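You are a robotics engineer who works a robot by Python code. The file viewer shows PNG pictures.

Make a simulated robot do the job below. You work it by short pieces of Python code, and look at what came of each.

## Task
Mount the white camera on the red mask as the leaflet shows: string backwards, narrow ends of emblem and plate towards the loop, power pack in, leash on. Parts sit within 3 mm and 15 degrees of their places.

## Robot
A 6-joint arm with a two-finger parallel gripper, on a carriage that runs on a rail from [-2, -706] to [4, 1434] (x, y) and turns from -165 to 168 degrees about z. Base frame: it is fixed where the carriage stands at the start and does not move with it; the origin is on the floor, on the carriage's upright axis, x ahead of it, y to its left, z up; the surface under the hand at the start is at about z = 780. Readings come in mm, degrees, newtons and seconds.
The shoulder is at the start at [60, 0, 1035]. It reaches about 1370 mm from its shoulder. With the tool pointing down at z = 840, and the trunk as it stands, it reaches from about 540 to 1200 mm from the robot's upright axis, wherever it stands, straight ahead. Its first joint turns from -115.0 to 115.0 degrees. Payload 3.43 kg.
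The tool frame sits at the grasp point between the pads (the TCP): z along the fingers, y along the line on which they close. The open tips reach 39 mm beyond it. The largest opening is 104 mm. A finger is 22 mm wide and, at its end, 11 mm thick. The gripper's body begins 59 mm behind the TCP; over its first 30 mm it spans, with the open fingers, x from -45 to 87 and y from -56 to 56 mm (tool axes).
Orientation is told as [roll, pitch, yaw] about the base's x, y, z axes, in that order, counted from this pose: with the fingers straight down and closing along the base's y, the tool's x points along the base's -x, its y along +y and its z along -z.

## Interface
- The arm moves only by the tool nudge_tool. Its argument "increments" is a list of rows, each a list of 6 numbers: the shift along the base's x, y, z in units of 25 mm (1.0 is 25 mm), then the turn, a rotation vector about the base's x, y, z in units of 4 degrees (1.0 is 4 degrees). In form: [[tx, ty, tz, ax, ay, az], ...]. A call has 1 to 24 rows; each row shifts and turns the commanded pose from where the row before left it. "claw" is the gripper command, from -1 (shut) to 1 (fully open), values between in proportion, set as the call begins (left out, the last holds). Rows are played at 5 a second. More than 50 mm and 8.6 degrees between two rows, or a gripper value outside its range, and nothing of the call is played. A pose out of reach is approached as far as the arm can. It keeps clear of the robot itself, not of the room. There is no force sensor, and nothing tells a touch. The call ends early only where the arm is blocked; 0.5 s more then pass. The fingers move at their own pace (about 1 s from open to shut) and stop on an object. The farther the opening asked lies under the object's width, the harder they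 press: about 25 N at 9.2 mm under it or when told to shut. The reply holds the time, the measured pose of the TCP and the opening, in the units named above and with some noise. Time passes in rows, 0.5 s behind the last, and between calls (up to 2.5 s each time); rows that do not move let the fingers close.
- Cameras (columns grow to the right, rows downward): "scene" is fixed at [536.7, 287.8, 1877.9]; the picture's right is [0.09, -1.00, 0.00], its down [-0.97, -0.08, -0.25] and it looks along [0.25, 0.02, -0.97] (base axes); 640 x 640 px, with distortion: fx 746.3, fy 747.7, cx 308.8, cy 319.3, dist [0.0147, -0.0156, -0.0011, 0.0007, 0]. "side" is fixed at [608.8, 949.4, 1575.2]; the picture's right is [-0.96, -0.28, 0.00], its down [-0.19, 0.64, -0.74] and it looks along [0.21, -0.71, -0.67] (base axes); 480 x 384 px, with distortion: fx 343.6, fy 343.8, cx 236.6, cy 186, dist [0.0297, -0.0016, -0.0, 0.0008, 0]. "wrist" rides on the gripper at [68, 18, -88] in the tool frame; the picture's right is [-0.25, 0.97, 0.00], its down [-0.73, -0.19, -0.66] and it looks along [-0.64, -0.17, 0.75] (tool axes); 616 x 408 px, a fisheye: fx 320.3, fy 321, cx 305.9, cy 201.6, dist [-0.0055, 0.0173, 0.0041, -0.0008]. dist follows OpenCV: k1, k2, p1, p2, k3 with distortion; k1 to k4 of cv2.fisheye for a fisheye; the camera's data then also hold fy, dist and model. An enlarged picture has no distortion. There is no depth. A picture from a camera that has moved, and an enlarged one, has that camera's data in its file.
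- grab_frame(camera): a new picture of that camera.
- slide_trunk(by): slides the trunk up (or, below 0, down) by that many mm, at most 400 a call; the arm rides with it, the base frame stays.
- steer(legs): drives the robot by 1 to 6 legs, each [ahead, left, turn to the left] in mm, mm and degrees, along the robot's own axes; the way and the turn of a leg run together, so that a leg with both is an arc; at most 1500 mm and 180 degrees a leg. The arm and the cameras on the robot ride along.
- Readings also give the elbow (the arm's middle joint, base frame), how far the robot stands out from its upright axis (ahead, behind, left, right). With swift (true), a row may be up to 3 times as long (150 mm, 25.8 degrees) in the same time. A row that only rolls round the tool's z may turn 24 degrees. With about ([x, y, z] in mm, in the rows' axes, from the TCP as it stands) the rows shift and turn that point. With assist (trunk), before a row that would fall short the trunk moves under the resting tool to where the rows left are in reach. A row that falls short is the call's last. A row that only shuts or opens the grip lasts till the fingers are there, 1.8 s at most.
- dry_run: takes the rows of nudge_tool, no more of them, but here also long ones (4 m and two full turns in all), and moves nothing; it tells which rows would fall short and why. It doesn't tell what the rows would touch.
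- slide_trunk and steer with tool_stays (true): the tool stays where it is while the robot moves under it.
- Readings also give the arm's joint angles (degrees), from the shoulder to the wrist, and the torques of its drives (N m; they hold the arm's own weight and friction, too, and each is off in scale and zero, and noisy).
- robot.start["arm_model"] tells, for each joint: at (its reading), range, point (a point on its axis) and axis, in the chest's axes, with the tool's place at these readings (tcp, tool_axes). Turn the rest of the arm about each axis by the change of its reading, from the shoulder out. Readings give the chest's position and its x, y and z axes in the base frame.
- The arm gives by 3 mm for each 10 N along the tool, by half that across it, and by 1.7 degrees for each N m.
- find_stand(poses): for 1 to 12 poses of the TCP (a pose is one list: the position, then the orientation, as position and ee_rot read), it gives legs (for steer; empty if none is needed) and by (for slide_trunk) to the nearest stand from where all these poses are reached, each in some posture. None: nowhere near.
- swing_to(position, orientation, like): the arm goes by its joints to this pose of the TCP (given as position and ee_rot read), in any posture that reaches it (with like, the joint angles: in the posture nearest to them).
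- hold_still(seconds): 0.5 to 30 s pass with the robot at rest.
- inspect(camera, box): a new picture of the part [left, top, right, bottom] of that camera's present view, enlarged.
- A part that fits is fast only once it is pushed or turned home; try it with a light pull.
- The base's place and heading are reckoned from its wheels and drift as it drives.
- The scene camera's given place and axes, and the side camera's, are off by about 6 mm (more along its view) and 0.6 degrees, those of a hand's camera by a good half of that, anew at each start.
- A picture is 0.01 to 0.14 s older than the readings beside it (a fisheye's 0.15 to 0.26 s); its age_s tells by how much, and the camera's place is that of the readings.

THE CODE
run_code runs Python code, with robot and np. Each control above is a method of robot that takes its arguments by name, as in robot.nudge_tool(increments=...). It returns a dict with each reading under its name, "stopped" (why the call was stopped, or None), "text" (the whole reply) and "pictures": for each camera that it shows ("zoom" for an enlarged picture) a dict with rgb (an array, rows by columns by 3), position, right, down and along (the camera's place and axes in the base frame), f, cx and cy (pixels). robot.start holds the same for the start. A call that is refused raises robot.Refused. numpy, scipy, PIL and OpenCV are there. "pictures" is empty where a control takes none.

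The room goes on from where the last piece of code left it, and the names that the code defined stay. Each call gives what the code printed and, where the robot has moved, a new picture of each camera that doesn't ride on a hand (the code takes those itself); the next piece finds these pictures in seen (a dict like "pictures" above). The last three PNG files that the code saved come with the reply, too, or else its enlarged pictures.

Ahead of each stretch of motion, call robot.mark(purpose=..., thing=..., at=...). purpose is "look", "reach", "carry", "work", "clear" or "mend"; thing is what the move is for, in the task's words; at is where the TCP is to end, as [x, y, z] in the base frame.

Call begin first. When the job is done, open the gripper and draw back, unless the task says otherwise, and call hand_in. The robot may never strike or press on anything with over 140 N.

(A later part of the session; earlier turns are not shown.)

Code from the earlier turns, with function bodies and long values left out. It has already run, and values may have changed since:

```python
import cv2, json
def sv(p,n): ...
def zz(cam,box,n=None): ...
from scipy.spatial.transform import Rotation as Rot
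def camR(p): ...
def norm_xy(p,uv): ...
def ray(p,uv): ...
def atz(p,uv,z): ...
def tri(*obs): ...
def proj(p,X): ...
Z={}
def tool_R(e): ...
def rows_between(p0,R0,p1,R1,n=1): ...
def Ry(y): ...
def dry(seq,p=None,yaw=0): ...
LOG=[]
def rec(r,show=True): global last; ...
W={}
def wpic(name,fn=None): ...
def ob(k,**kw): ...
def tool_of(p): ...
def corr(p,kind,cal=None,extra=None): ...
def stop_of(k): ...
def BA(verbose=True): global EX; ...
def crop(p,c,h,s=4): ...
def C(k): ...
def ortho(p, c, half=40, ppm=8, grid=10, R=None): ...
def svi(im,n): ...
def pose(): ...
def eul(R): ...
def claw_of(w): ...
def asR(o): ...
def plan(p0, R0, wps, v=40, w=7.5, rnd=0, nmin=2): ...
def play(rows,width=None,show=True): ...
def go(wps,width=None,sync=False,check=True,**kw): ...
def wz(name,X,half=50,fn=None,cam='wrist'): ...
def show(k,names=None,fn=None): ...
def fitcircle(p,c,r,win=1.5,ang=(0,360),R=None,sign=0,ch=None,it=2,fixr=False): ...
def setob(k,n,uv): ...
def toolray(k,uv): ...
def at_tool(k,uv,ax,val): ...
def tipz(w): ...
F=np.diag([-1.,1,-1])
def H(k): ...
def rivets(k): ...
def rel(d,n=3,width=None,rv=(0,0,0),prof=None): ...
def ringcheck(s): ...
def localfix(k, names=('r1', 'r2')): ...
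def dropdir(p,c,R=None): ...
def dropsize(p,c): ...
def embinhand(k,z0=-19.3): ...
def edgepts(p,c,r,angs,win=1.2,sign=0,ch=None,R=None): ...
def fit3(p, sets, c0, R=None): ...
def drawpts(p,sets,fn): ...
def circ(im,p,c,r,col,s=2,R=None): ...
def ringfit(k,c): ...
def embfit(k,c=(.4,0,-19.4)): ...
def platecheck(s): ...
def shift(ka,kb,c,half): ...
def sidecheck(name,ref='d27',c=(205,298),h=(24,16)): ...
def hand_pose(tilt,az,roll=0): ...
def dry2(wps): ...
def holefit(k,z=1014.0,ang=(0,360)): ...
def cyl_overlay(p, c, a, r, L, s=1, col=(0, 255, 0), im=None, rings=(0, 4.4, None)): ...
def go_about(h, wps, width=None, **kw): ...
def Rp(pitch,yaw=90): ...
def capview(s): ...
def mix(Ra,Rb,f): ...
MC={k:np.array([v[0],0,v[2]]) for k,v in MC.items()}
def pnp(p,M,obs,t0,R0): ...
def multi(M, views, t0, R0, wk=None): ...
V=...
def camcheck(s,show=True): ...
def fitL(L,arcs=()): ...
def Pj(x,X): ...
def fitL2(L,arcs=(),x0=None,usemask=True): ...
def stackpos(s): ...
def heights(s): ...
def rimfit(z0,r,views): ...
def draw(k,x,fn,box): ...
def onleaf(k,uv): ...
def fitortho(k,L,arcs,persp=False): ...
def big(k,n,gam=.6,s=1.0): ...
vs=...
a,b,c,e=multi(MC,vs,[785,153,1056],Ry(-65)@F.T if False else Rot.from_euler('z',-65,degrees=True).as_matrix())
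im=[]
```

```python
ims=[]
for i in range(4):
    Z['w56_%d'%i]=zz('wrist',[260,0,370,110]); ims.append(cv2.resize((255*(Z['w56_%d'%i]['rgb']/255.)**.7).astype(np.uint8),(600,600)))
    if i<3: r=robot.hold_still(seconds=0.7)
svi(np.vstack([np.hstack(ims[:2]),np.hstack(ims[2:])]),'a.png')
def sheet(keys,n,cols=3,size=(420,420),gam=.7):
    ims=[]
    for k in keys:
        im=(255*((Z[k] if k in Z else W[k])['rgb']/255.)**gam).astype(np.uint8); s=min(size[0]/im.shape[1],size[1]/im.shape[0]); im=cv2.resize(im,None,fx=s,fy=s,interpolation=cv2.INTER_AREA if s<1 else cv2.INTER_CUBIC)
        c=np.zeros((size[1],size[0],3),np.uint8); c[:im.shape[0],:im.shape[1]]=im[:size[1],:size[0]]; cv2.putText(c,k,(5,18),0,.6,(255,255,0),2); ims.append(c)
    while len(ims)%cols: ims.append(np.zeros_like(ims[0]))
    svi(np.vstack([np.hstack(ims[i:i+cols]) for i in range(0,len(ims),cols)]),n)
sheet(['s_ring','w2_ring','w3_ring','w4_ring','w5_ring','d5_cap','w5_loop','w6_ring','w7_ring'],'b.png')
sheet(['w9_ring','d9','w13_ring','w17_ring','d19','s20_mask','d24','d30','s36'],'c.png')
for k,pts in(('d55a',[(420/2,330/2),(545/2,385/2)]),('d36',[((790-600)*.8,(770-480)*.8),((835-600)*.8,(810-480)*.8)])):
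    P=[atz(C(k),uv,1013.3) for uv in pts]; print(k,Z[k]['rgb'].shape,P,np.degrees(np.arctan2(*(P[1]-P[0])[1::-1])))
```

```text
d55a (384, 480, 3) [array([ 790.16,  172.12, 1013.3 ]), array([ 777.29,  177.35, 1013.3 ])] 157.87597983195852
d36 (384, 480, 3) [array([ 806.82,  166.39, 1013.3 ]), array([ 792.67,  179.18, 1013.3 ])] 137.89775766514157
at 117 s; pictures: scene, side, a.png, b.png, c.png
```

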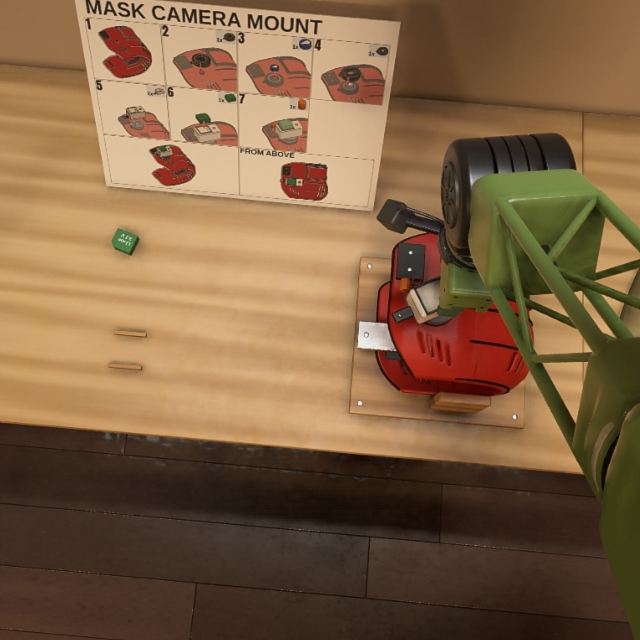

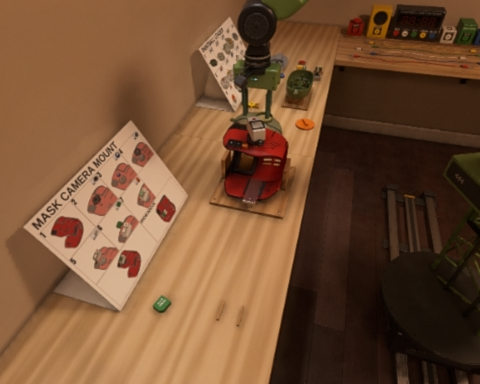

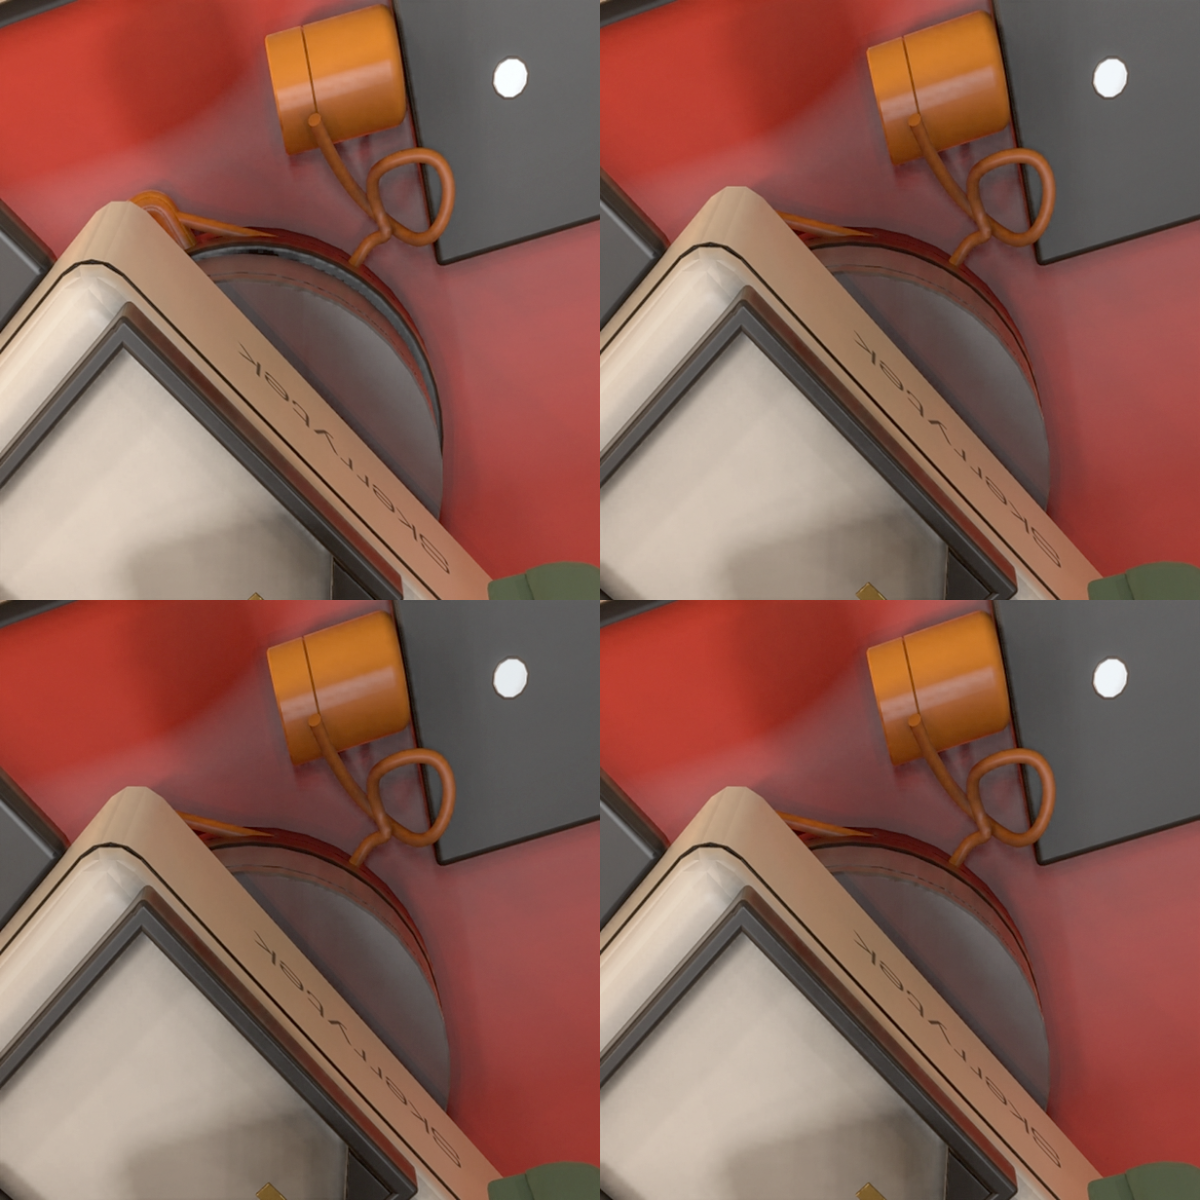

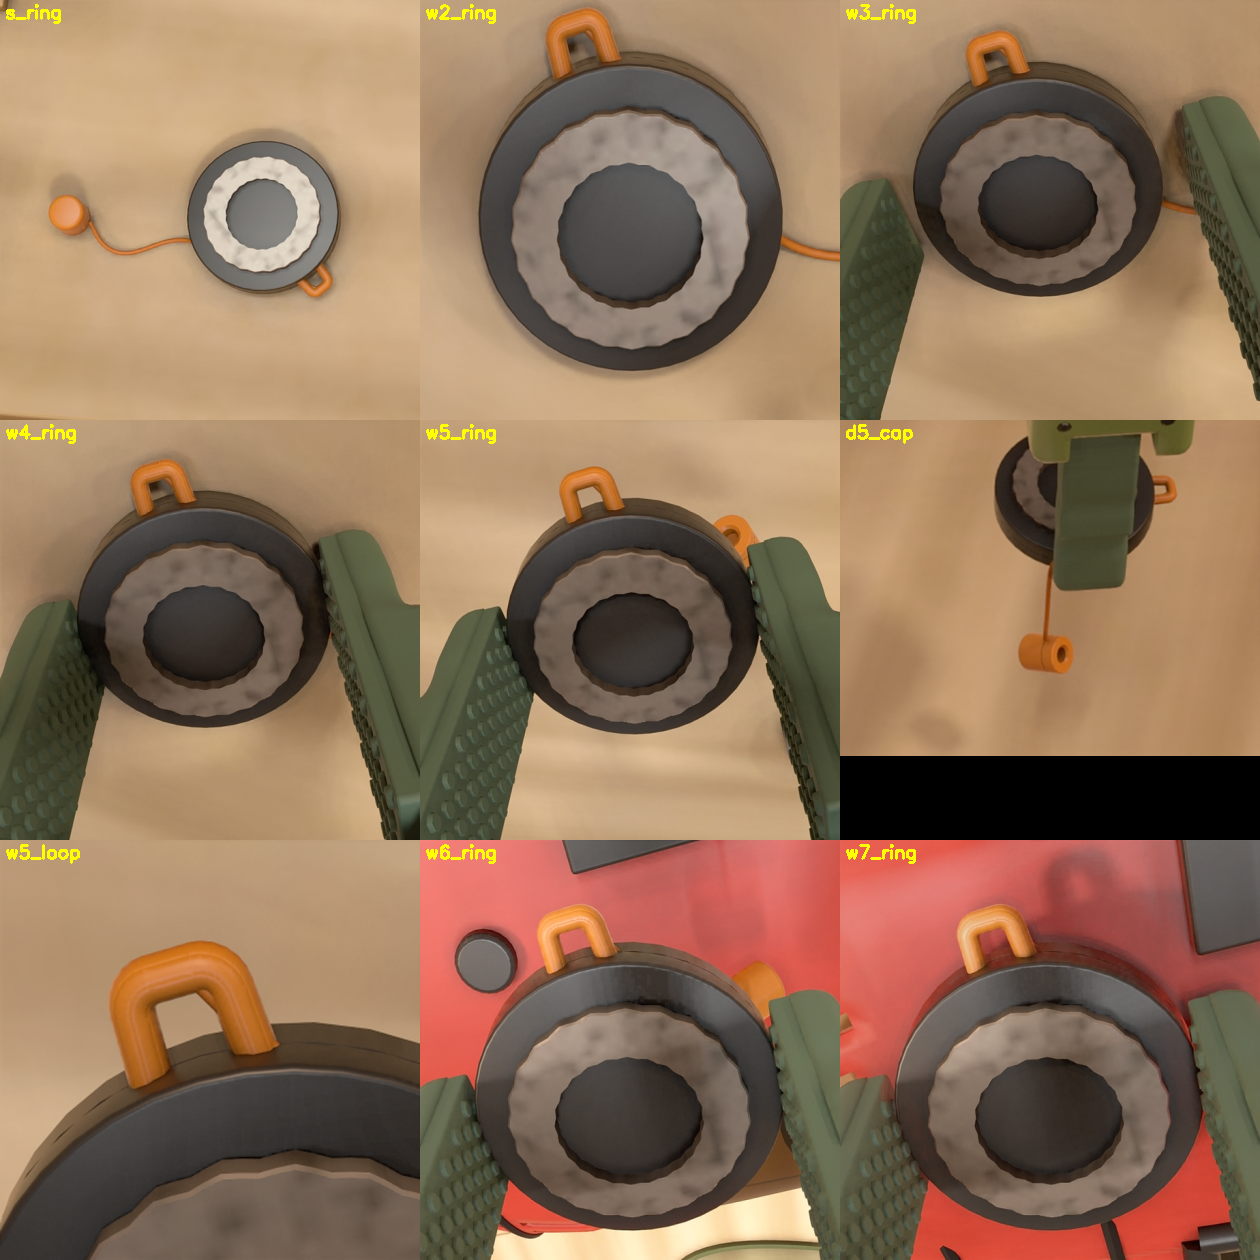

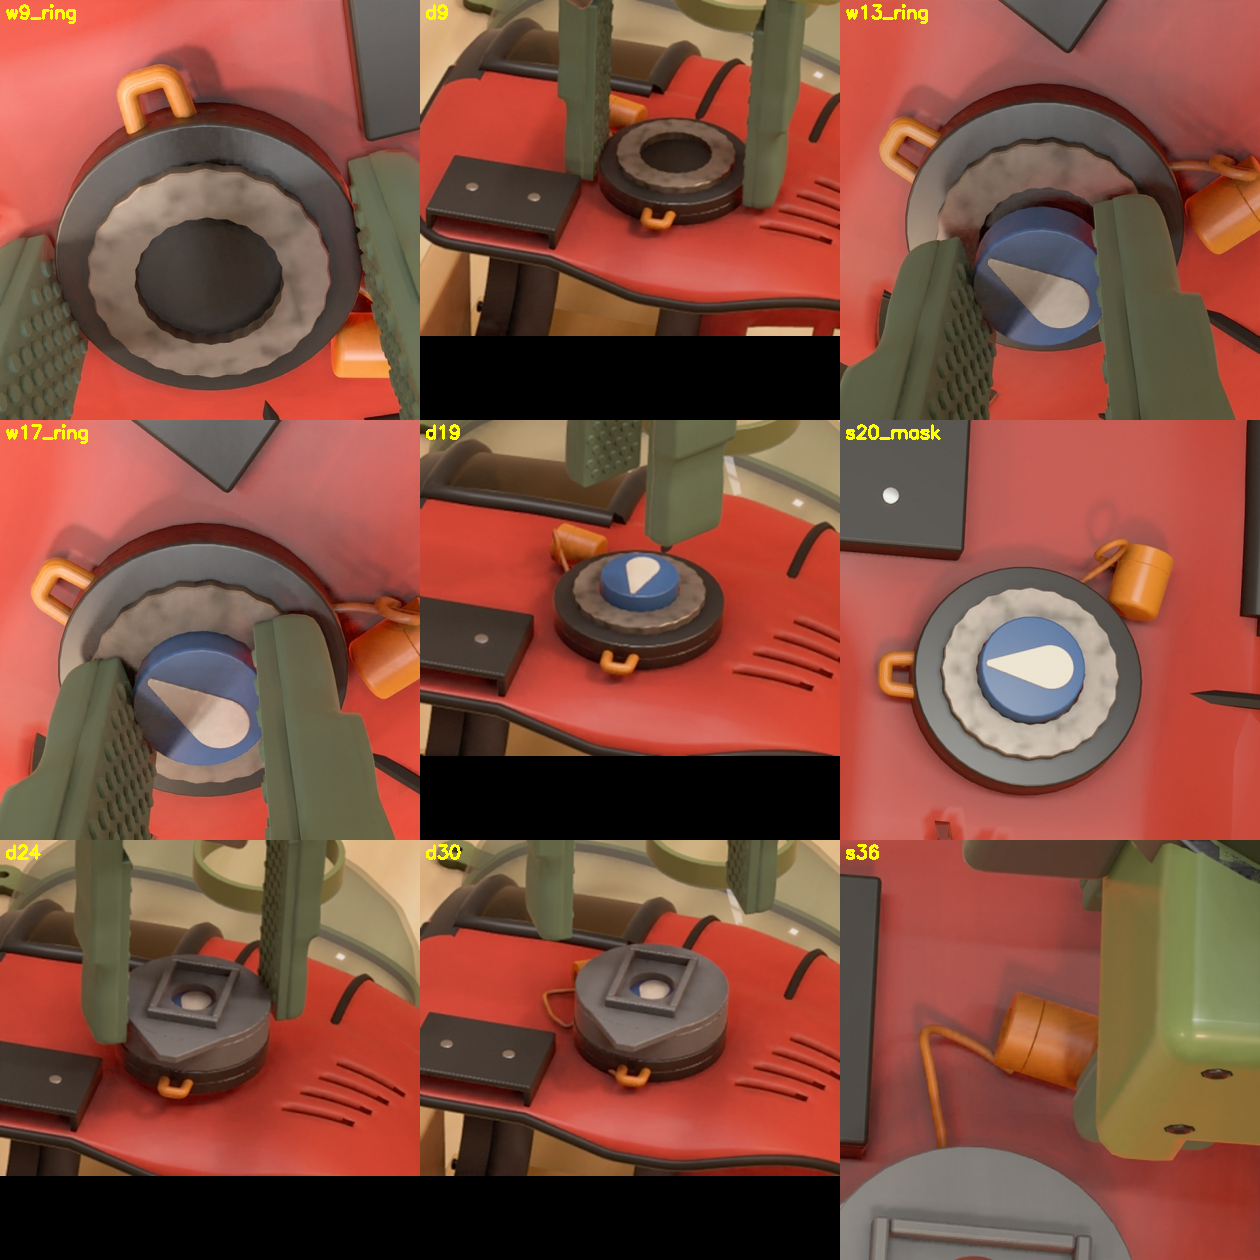

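```python
Z['d57a']=zz('side',[244,134,266,152]); Z['s57']=zz('scene',[385,262,445,322]); Z['d57b']=zz('side',[240,117,272,150]); Z['w57_cam']=zz('wrist',[220,30,440,250]); Z['s57w']=zz('scene',[380,250,470,340])
sheet(['d55a','d57a','d54b','d57b'],'a.png',cols=2,size=(640,512),gam=.6)
sheet(['s54w','s57w','w54_cam','w57_cam'],'b.png',cols=2,size=(640,640),gam=.7)
```

```text
at 117 s; pictures: a.png, b.png
```

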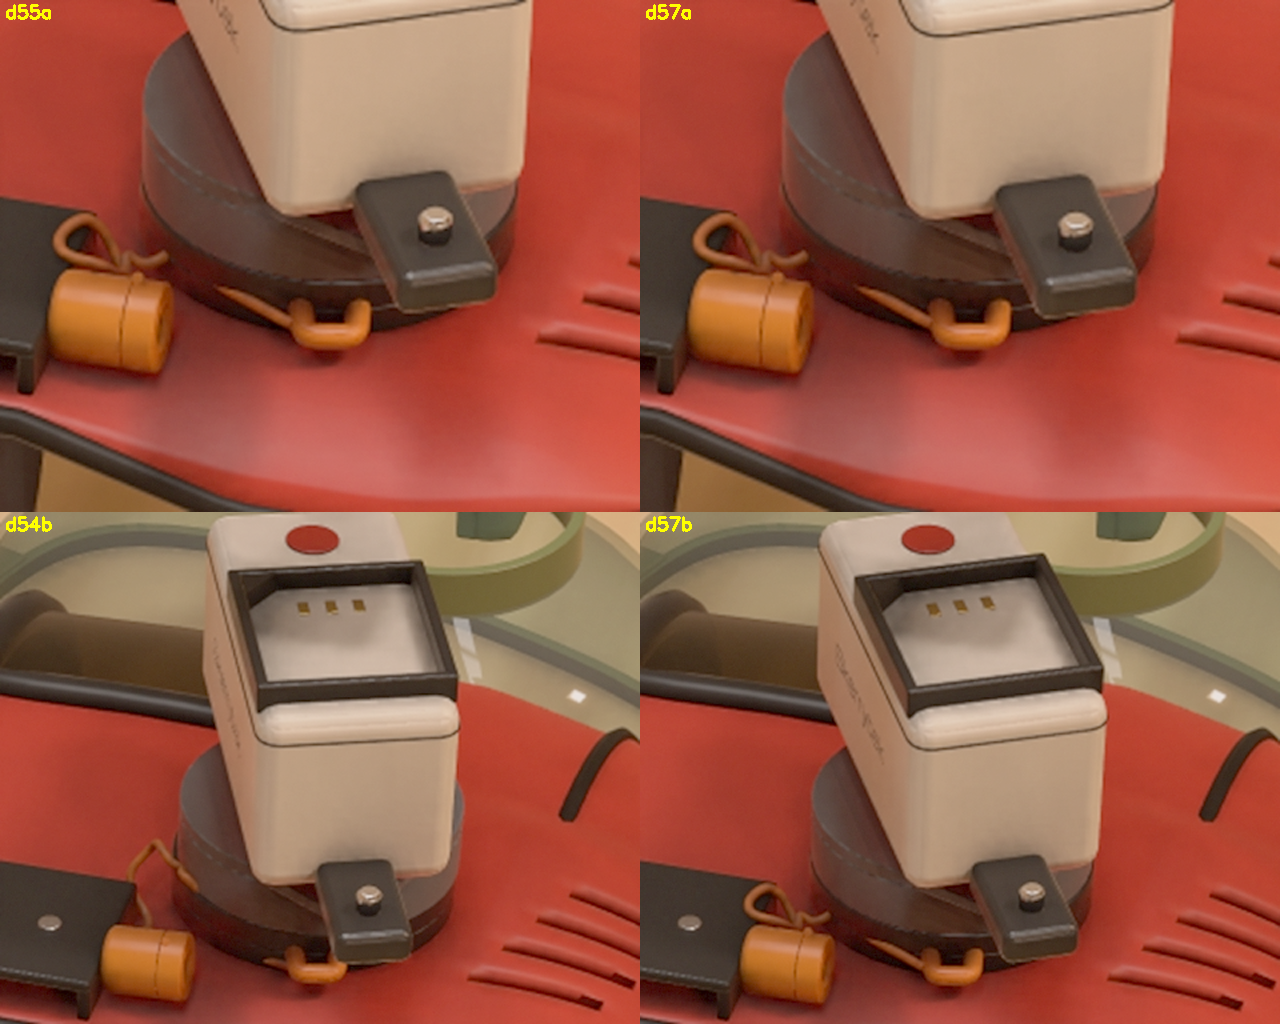

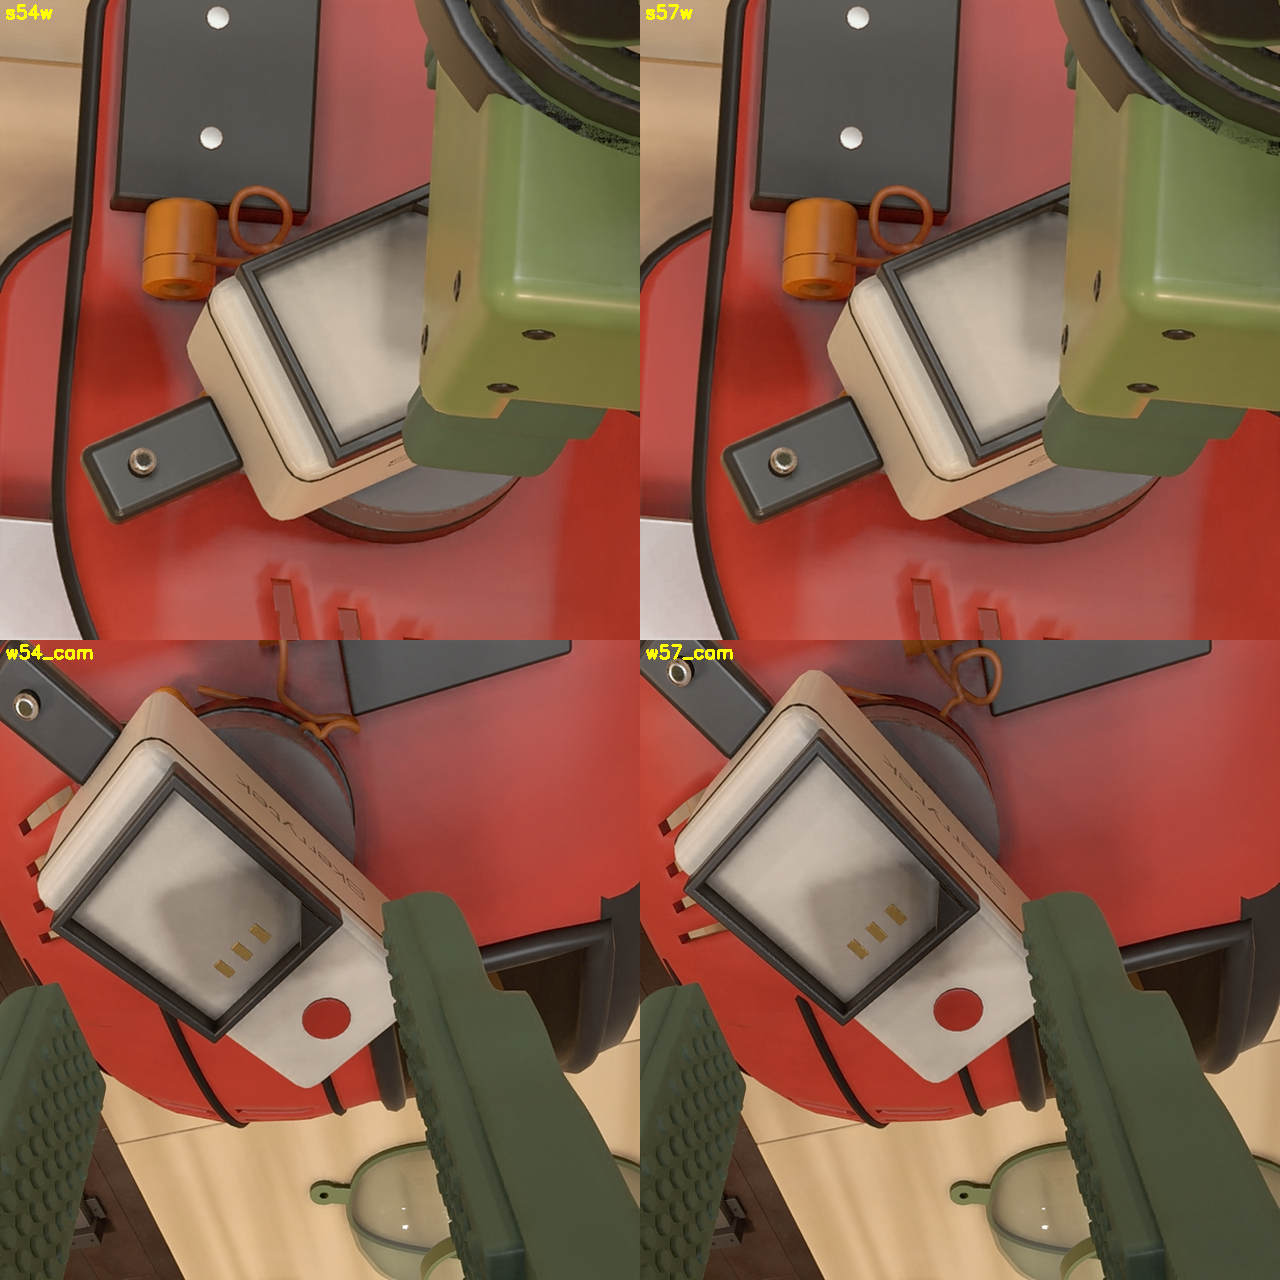

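```python
for l in LOG:
    p=l['position']
    if p[2]>990 and abs(p[1]-142)<12 and abs(p[0]-790)<12:
        print(l['clock'],p,'cam',np.round(l['t'],1) if 't' in l else '',l['ee_rot'],'w',l['gripper_width'],'tq',l['joint torques'])
```

```text
20.2 [790.9, 142.8, 1035.2] cam [ 790.4  144.1 1035.6] [0.4, 0.2, -89.6] w 52.6 tq [2.13, -53.66, 0.95, -10.79, 0.05, -0.16, -0.18]
21.2 [790.4, 141.5, 1025.8] cam [ 789.6  143.7 1024.2] [0.5, 0.1, -89.6] w 52.6 tq [2.59, -41.68, 0.31, -5.03, 0.21, 0.22, -0.48]
27.0 [790.4, 141.6, 1025.7] cam [ 789.7  143.7 1024.2] [0.4, 0.1, -89.6] w 52.6 tq [-0.51, -55.86, 1.16, -10.96, 0.6, -0.12, -0.36]
27.7 [790.0, 142.0, 1026.2] cam [ 789.2  144.  1025.8] [0.4, 0.1, -89.6] w 60.3 tq [2.16, -53.12, 0.55, -10.29, 0.09, 0.03, -0.45]
39.1 [789.9, 141.3, 1037.1] cam [ 789.4  141.9 1037.5] [0.3, 0.3, -129.4] w 23.7 tq [0.74, -51.44, 0.45, -9.95, 0.23, -0.13, -0.37]
40.0 [791.2, 141.9, 1029.5] cam [ 790.3  142.1 1029.7] [0.2, 0.3, -129.3] w 23.7 tq [1.88, -42.81, 0.87, -7.71, -0.06, -0.13, -0.41]
40.3 [791.2, 141.9, 1029.5] cam [ 790.4  142.1 1029.6] [0.2, 0.3, -129.3] w 23.7 tq [2.25, -42.66, 1.96, -7.9, -0.09, -1.05, -0.27]
41.2 [790.4, 141.5, 1031.7] cam [ 790.2  143.7 1031.6] [0.3, 0.3, -129.3] w 23.7 tq [0.98, -52.28, 0.52, -9.88, 0.1, -0.11, -0.42]
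42.2 [790.6, 141.9, 1028.6] cam [ 790.4  143.2 1030.3] [0.2, 0.4, -129.3] w 23.7 tq [4.12, -36.52, 1.03, -2.72, -0.28, -0.12, -0.46]
43.0 [791.4, 141.8, 1030.5] cam [ 790.4  142.2 1030.8] [0.2, 0.3, -129.3] w 23.7 tq [1.94, -53.25, 0.96, -10.79, -0.01, -0.01, -0.42]
45.1 [790.3, 142.9, 1062.4] cam [ 790.7  143.8 1063.3] [0.3, 0.3, -129.3] w 29.4 tq [1.68, -51.14, 0.67, -10.52, 0.12, -0.18, -0.43]
54.2 [790.3, 140.1, 1049.0] cam [ 790.1  141.1 1048.9] [0.3, 0.3, -60.3] w 52.4 tq [2.26, -51.76, 1.05, -11.09, -0.02, -0.2, -0.27]
55.5 [790.1, 141.4, 1036.2] cam [ 790.4  142.1 1036.2] [0.2, 0.2, -60.3] w 52.4 tq [-0.85, -45.98, 0.58, -10.06, 0.78, -1.14, -0.35]
57.1 [792.7, 140.8, 1042.4] cam [ 791.6  140.8 1040.1] [0.5, 0.0, -59.8] w 52.4 tq [2.28, -53.2, 0.42, -10.51, 0.18, 0.08, -0.32]
58.5 [790.2, 141.0, 1035.4] cam [ 789.6  142.5 1036.3] [0.6, 0.0, -59.8] w 52.4 tq [2.13, -38.19, 0.22, -4.11, 0.14, -0.1, -0.41]
59.5 [790.3, 140.8, 1038.8] cam [ 789.9  142.2 1038.8] [0.7, 0.0, -59.9] w 52.4 tq [1.63, -52.33, 0.38, -9.07, 0.27, 0.53, -0.43]
62.4 [789.9, 141.1, 1030.4] cam [ 790.   141.5 1030.9] [0.5, 0.1, -59.9] w 52.4 tq [1.67, -35.97, 0.34, -3.11, 0.15, -0.35, -0.34]
63.1 [789.8, 141.1, 1030.5] cam [ 789.9  141.5 1031. ] [0.4, 0.2, -59.9] w 52.4 tq [2.13, -48.17, 0.72, -8.54, 0.23, -0.34, -0.4]
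63.6 [789.8, 141.1, 1030.5] cam [ 789.9  141.5 1031. ] [0.4, 0.2, -59.9] w 52.4 tq [2.36, -49.94, 1.88, -9.65, 0.06, -0.07, -0.45]
64.1 [789.8, 141.1, 1030.5] cam [ 789.9  141.5 1031. ] [0.4, 0.2, -59.9] w 52.4 tq [2.38, -53.43, 0.83, -10.31, 0.18, -0.03, -0.39]
64.6 [789.8, 141.1, 1030.5] cam [ 790.   141.5 1031. ] [0.4, 0.2, -59.9] w 52.4 tq [1.51, -56.33, -0.47, -12.24, 0.13, -0.24, -0.25]
66.1 [792.3, 141.8, 1075.6] cam [ 792.2  141.7 1075.5] [0.4, 0.2, -59.9] w 58.4 tq [1.63, -51.63, 0.46, -11.29, 0.14, -0.08, -0.49]
105.5 [789.6, 142.6, 1071.7] cam [ 789.2  141.3 1072.9] [-0.6, 0.4, -90.1] w 35.9 tq [2.11, -50.64, 0.24, -11.61, 0.17, -0.19, -0.31]
106.5 [790.6, 142.4, 1065.0] cam [ 790.2  142.6 1064.5] [-1.0, 0.0, -90.6] w 35.9 tq [4.34, -44.23, 1.02, -10.14, -0.38, -1.17, -0.48]
107.4 [790.6, 142.4, 1065.0] cam [ 790.2  142.6 1064.5] [-1.0, 0.0, -90.6] w 35.9 tq [4.83, -38.96, 0.71, -6.58, -0.6, -1.02, -0.4]
108.5 [791.4, 141.3, 1064.2] cam [ 791.   141.2 1065.2] [-1.1, 0.1, -90.9] w 35.9 tq [4.12, -47.2, 1.22, -9.44, -0.68, -0.17, -0.31]
109.2 [791.7, 141.7, 1064.2] cam [ 789.7  141.4 1065. ] [-1.0, -0.1, -90.9] w 35.9 tq [2.3, -47.99, 0.91, -9.86, 0.02, -0.24, -0.35]
109.7 [789.7, 141.9, 1065.1] cam [ 790.   142.2 1066. ] [-0.9, -0.4, -91.1] w 35.9 tq [1.18, -50.72, 0.76, -10.51, -0.03, 0.2, -0.35]
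110.2 [791.2, 141.6, 1065.2] cam [ 790.4  142.5 1067.1] [-1.1, -0.3, -91.0] w 35.9 tq [0.84, -51.99, 1.15, -11.32, 0.06, 0.04, -0.48]
111.5 [789.8, 141.5, 1065.2] cam [ 788.4  141.7 1064.8] [-0.8, -0.2, -91.0] w 35.9 tq [1.73, -32.17, 1.17, -1.29, 0.2, -0.17, -0.47]
112.4 [791.6, 140.2, 1053.7] cam [ 789.7  141.5 1054.7] [-1.2, -0.3, -91.0] w 50.6 tq [1.26, -50.87, 1.7, -10.6, 0.08, -0.18, -0.36]
113.7 [790.1, 141.8, 1107.9] cam [ 791.4  142.8 1108.7] [-1.2, -0.3, -91.0] w 50.6 tq [2.71, -51.26, 0.74, -12.51, 0.25, 0.02, -0.36]
at 117 s; pictures: none, as the robot has not moved
```

```python
Z['s57c']=zz('scene',[390,268,450,328]); Z['d57c']=zz('side',[242,117,272,141]); Z['w57c']=zz('wrist',[215,20,365,170])
def ov(k,pts,n,s=1.6,gam=.7,lines=()):
    p=C(k); im=cv2.resize((255*(p['rgb']/255.)**gam).astype(np.uint8),None,fx=s,fy=s,interpolation=cv2.INTER_CUBIC)
    for X in pts:
        u,v=(proj(p,X)[0]+.5)*s-.5; cv2.drawMarker(im,(int(round(u)),int(round(v))),(0,255,255),cv2.MARKER_CROSS,9,1)
    for L in lines:
        uv=((proj(p,np.array(L))+.5)*s-.5); cv2.polylines(im,[np.round(uv*16).astype(np.int32)],False,(0,255,0),1,cv2.LINE_AA,4)
    if n: svi(im,n)
    return im
Rc=Rot.from_euler('z',-63,degrees=True).as_matrix(); tc=np.array([790.25,142.3,1057.9])-Rc@[10.9,0,0]
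for k,n in(('s57c','a.png'),('d57c','b.png'),('w57c','c.png')): ov(k,[tc+Rc@m for m in MC.values()],n,s=1.6 if k[0]!='d' else 2)
print(V)
```

```text
[('s45', {'pin': (124, 320), 'bBR': (357, 421), 'bBL': (373, 104)}, 1.5), ('d45b', {'pin': (185.5, 253), 'g2': (244, 41.5), 'bBR': (288, 106), 'bBL': (140, 83)}, 1.2), ('w45_cam', {'bBL': (362, 244), 'bBR': (132, 307), 'bFR': (224, 494), 'bFL': (404, 459), 'g2': (298, 429.5), 'btn': (329.5, 520), 'pin': (217, 72)}, 1.5)]
at 117 s; pictures: a.png, b.png, c.png
```

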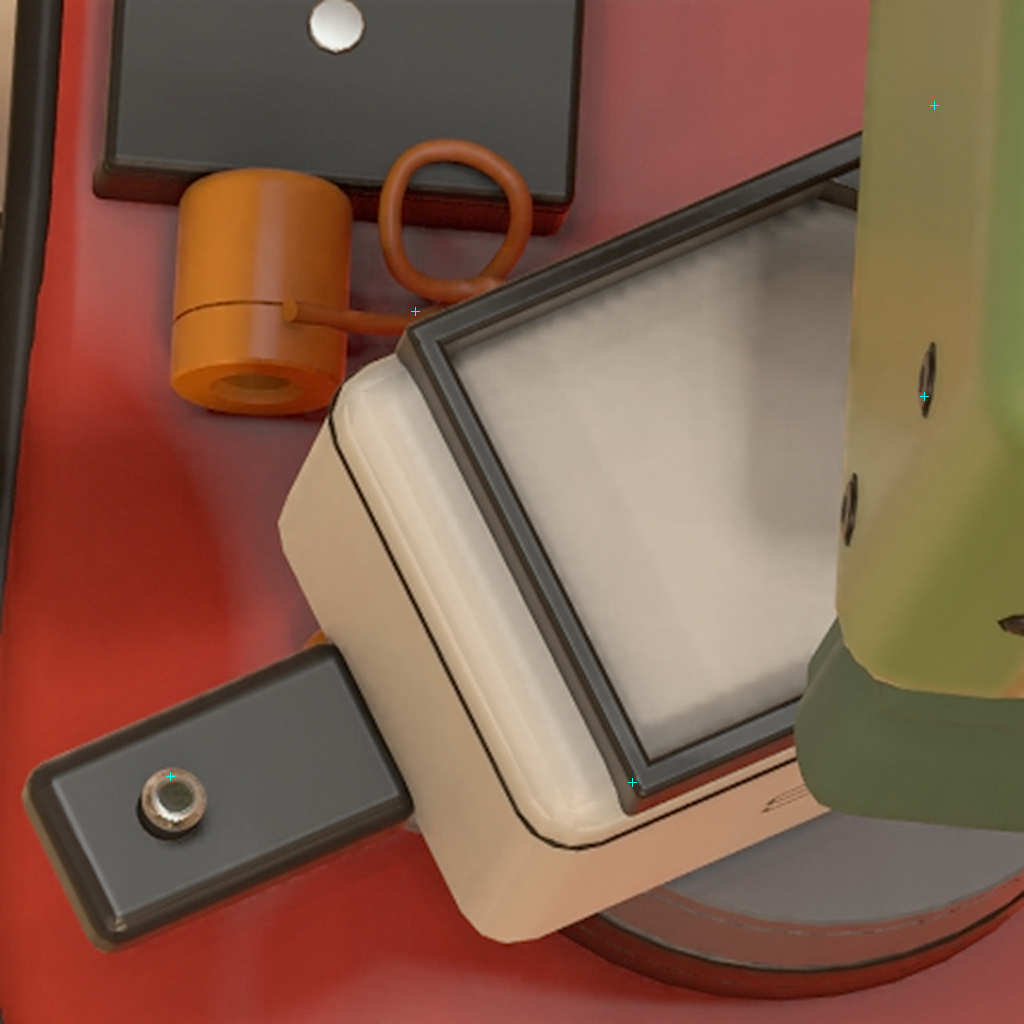

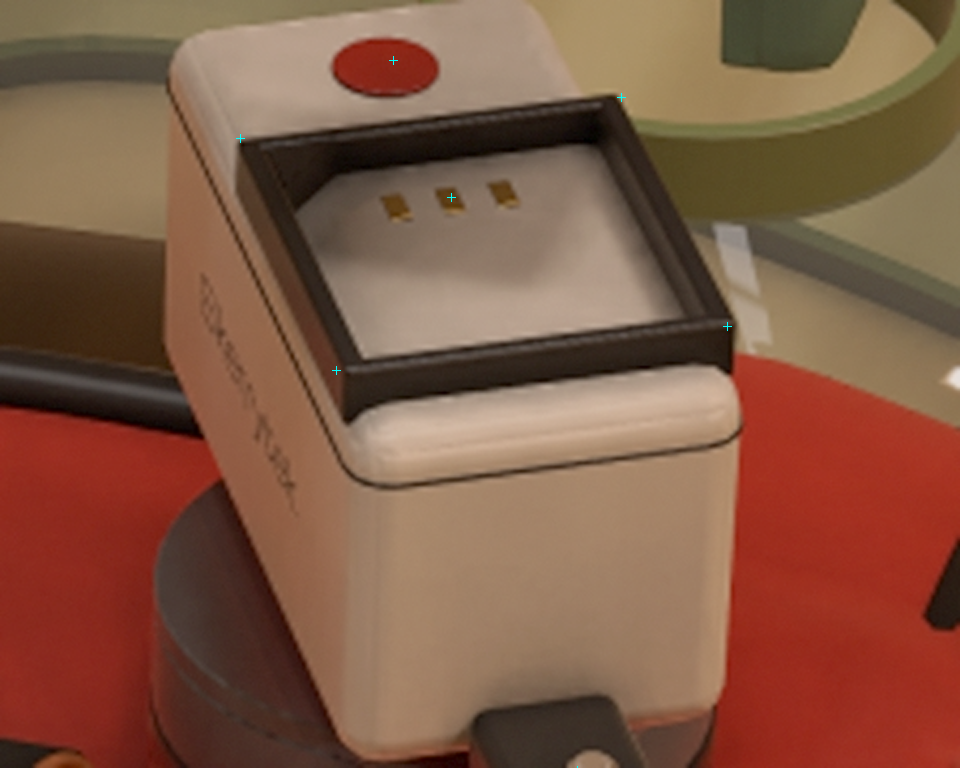

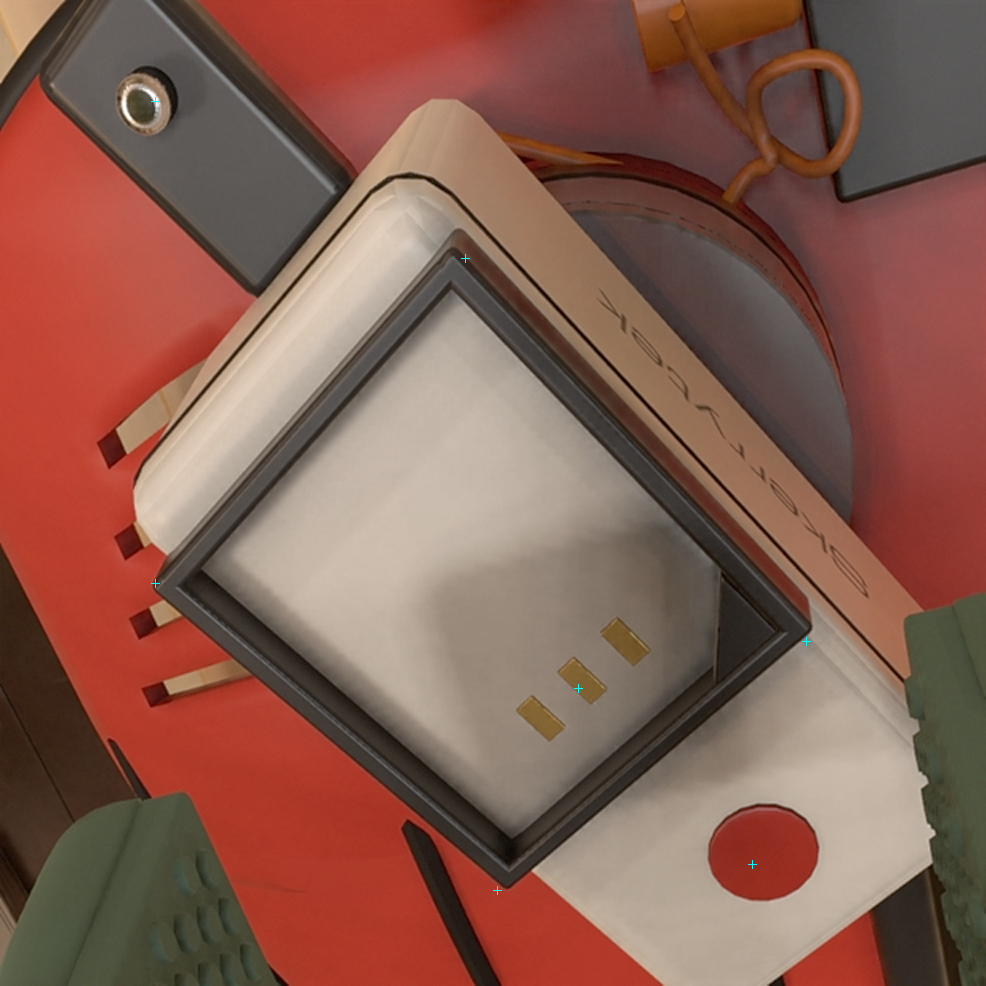

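```python
def sc(d,s): return {n:((np.array(v)+.5)/s-.5) for n,v in d.items()}
vs=[('s57c',sc({'pin':(175,798),'bBL':(409,326),'bBR':(639,797)},1.6),1.5),
    ('d57c',sc({'btn':(385,67),'g2':(450,200),'bFL':(240,143),'bFR':(617,97),'bBL':(343,371),'bBR':(734,324)},2),1.2),
    ('d57a',{'pin':((1075-640)*.75,224*.75)},2),
    ('w57c',sc({'pin':(145,103),'bBL':(454,248),'bBR':(153,584),'bFR':(508,889),'bFL':(813,628),'g2':(582,680),'btn':(763,852)},1.6),1.5)]
a,b,c,e=multi(MC,vs,tc,Rc); print(a,Rot.from_matrix(b).as_euler('xyz',degrees=True),c,e,'foot',a+b@[10.9,0,-42.5],'top axis',a+b@[10.9,0,0],'pin',a+b@MC['pin'])
CAMP=(a,b)
for z in(996,997,998):
    P=[atz(C('d57a'),((u-640)*.75,v*.75),z) for u,v in((943,339),(1000,337))]; m=(P[0]+P[1])/2; print(z,m,np.degrees(np.arctan2(m[1]-142.2,m[0]-790.25)),np.hypot(m[1]-142.2,m[0]-790.25))
sheet(['d9','d19','d24','d30','d36','d45b','d47b','d48b','d49b','d50b','d51b','d53b'],'a.png',cols=3,size=(480,384),gam=.6)
```

```text
[ 784.95  152.16 1057.83] [  0.16   0.07 -61.29] [-0.71 -0.55 -0.69] 2.3 foot [ 790.27  142.7  1015.32] top axis [ 790.19  142.6  1057.82] pin [ 765.4   188.02 1028.03]
996 [782.13 173.24 996.  ] 104.65146863230459 32.08758919338806
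997 [781.84 174.59 997.  ] 104.55874700848416 33.461121298326944
998 [781.54 175.93 998.  ] 104.4733376246433 34.834734123475336
at 117 s; pictures: a.png
```

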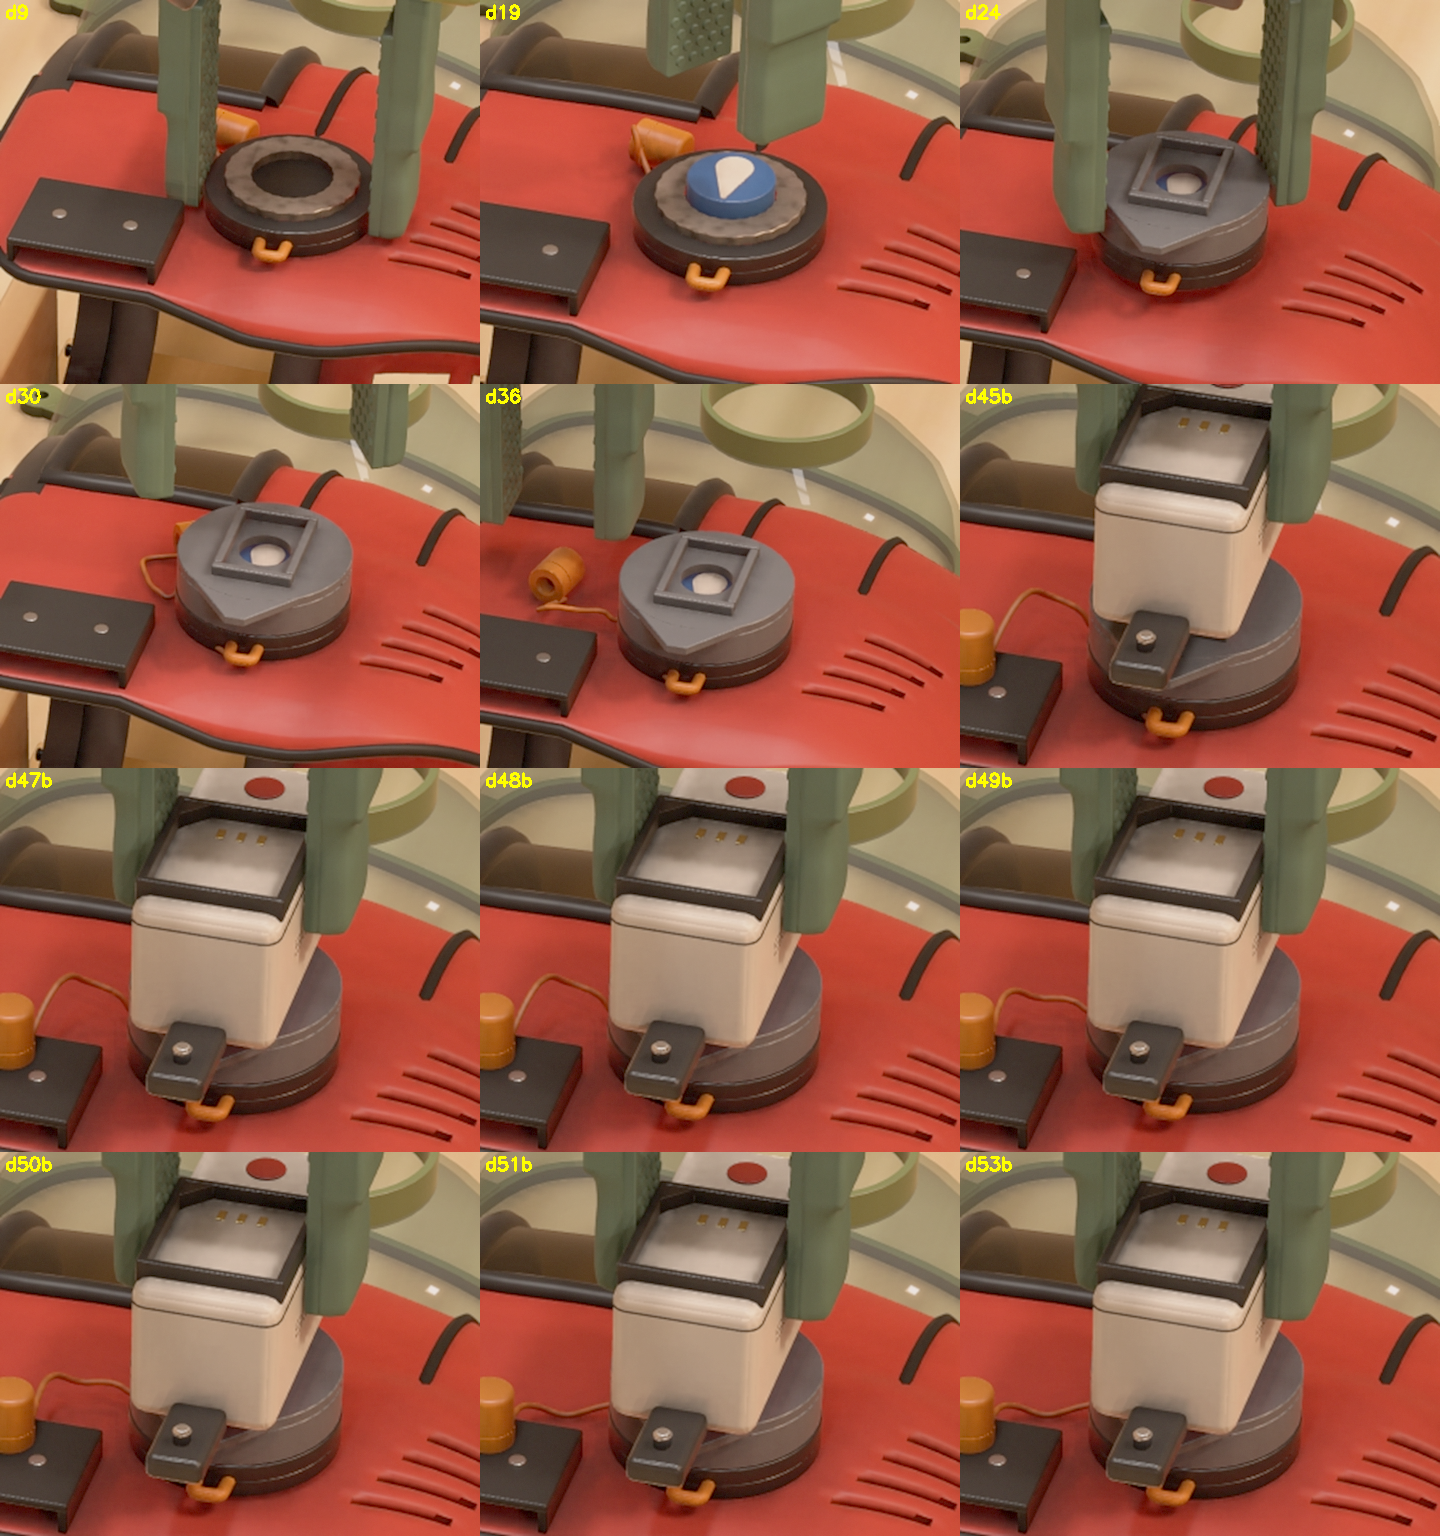

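```python
O=np.array([790.25,142.2,0])
svi(ortho(C('s39b') if False else C('s40'),[790.25,142.2,1013.3],45,10,10),'a.png')
ims=[(255*(ortho(C(k),[790.25,160,1013.3],30,10,10)/255.)**.55).astype(np.uint8) for k in('d36','d57a','d52','s57c')]
svi(np.vstack([np.hstack(ims[:2]),np.hstack(ims[2:])]),'b.png')
```

```text
at 117 s; pictures: a.png, b.png
```

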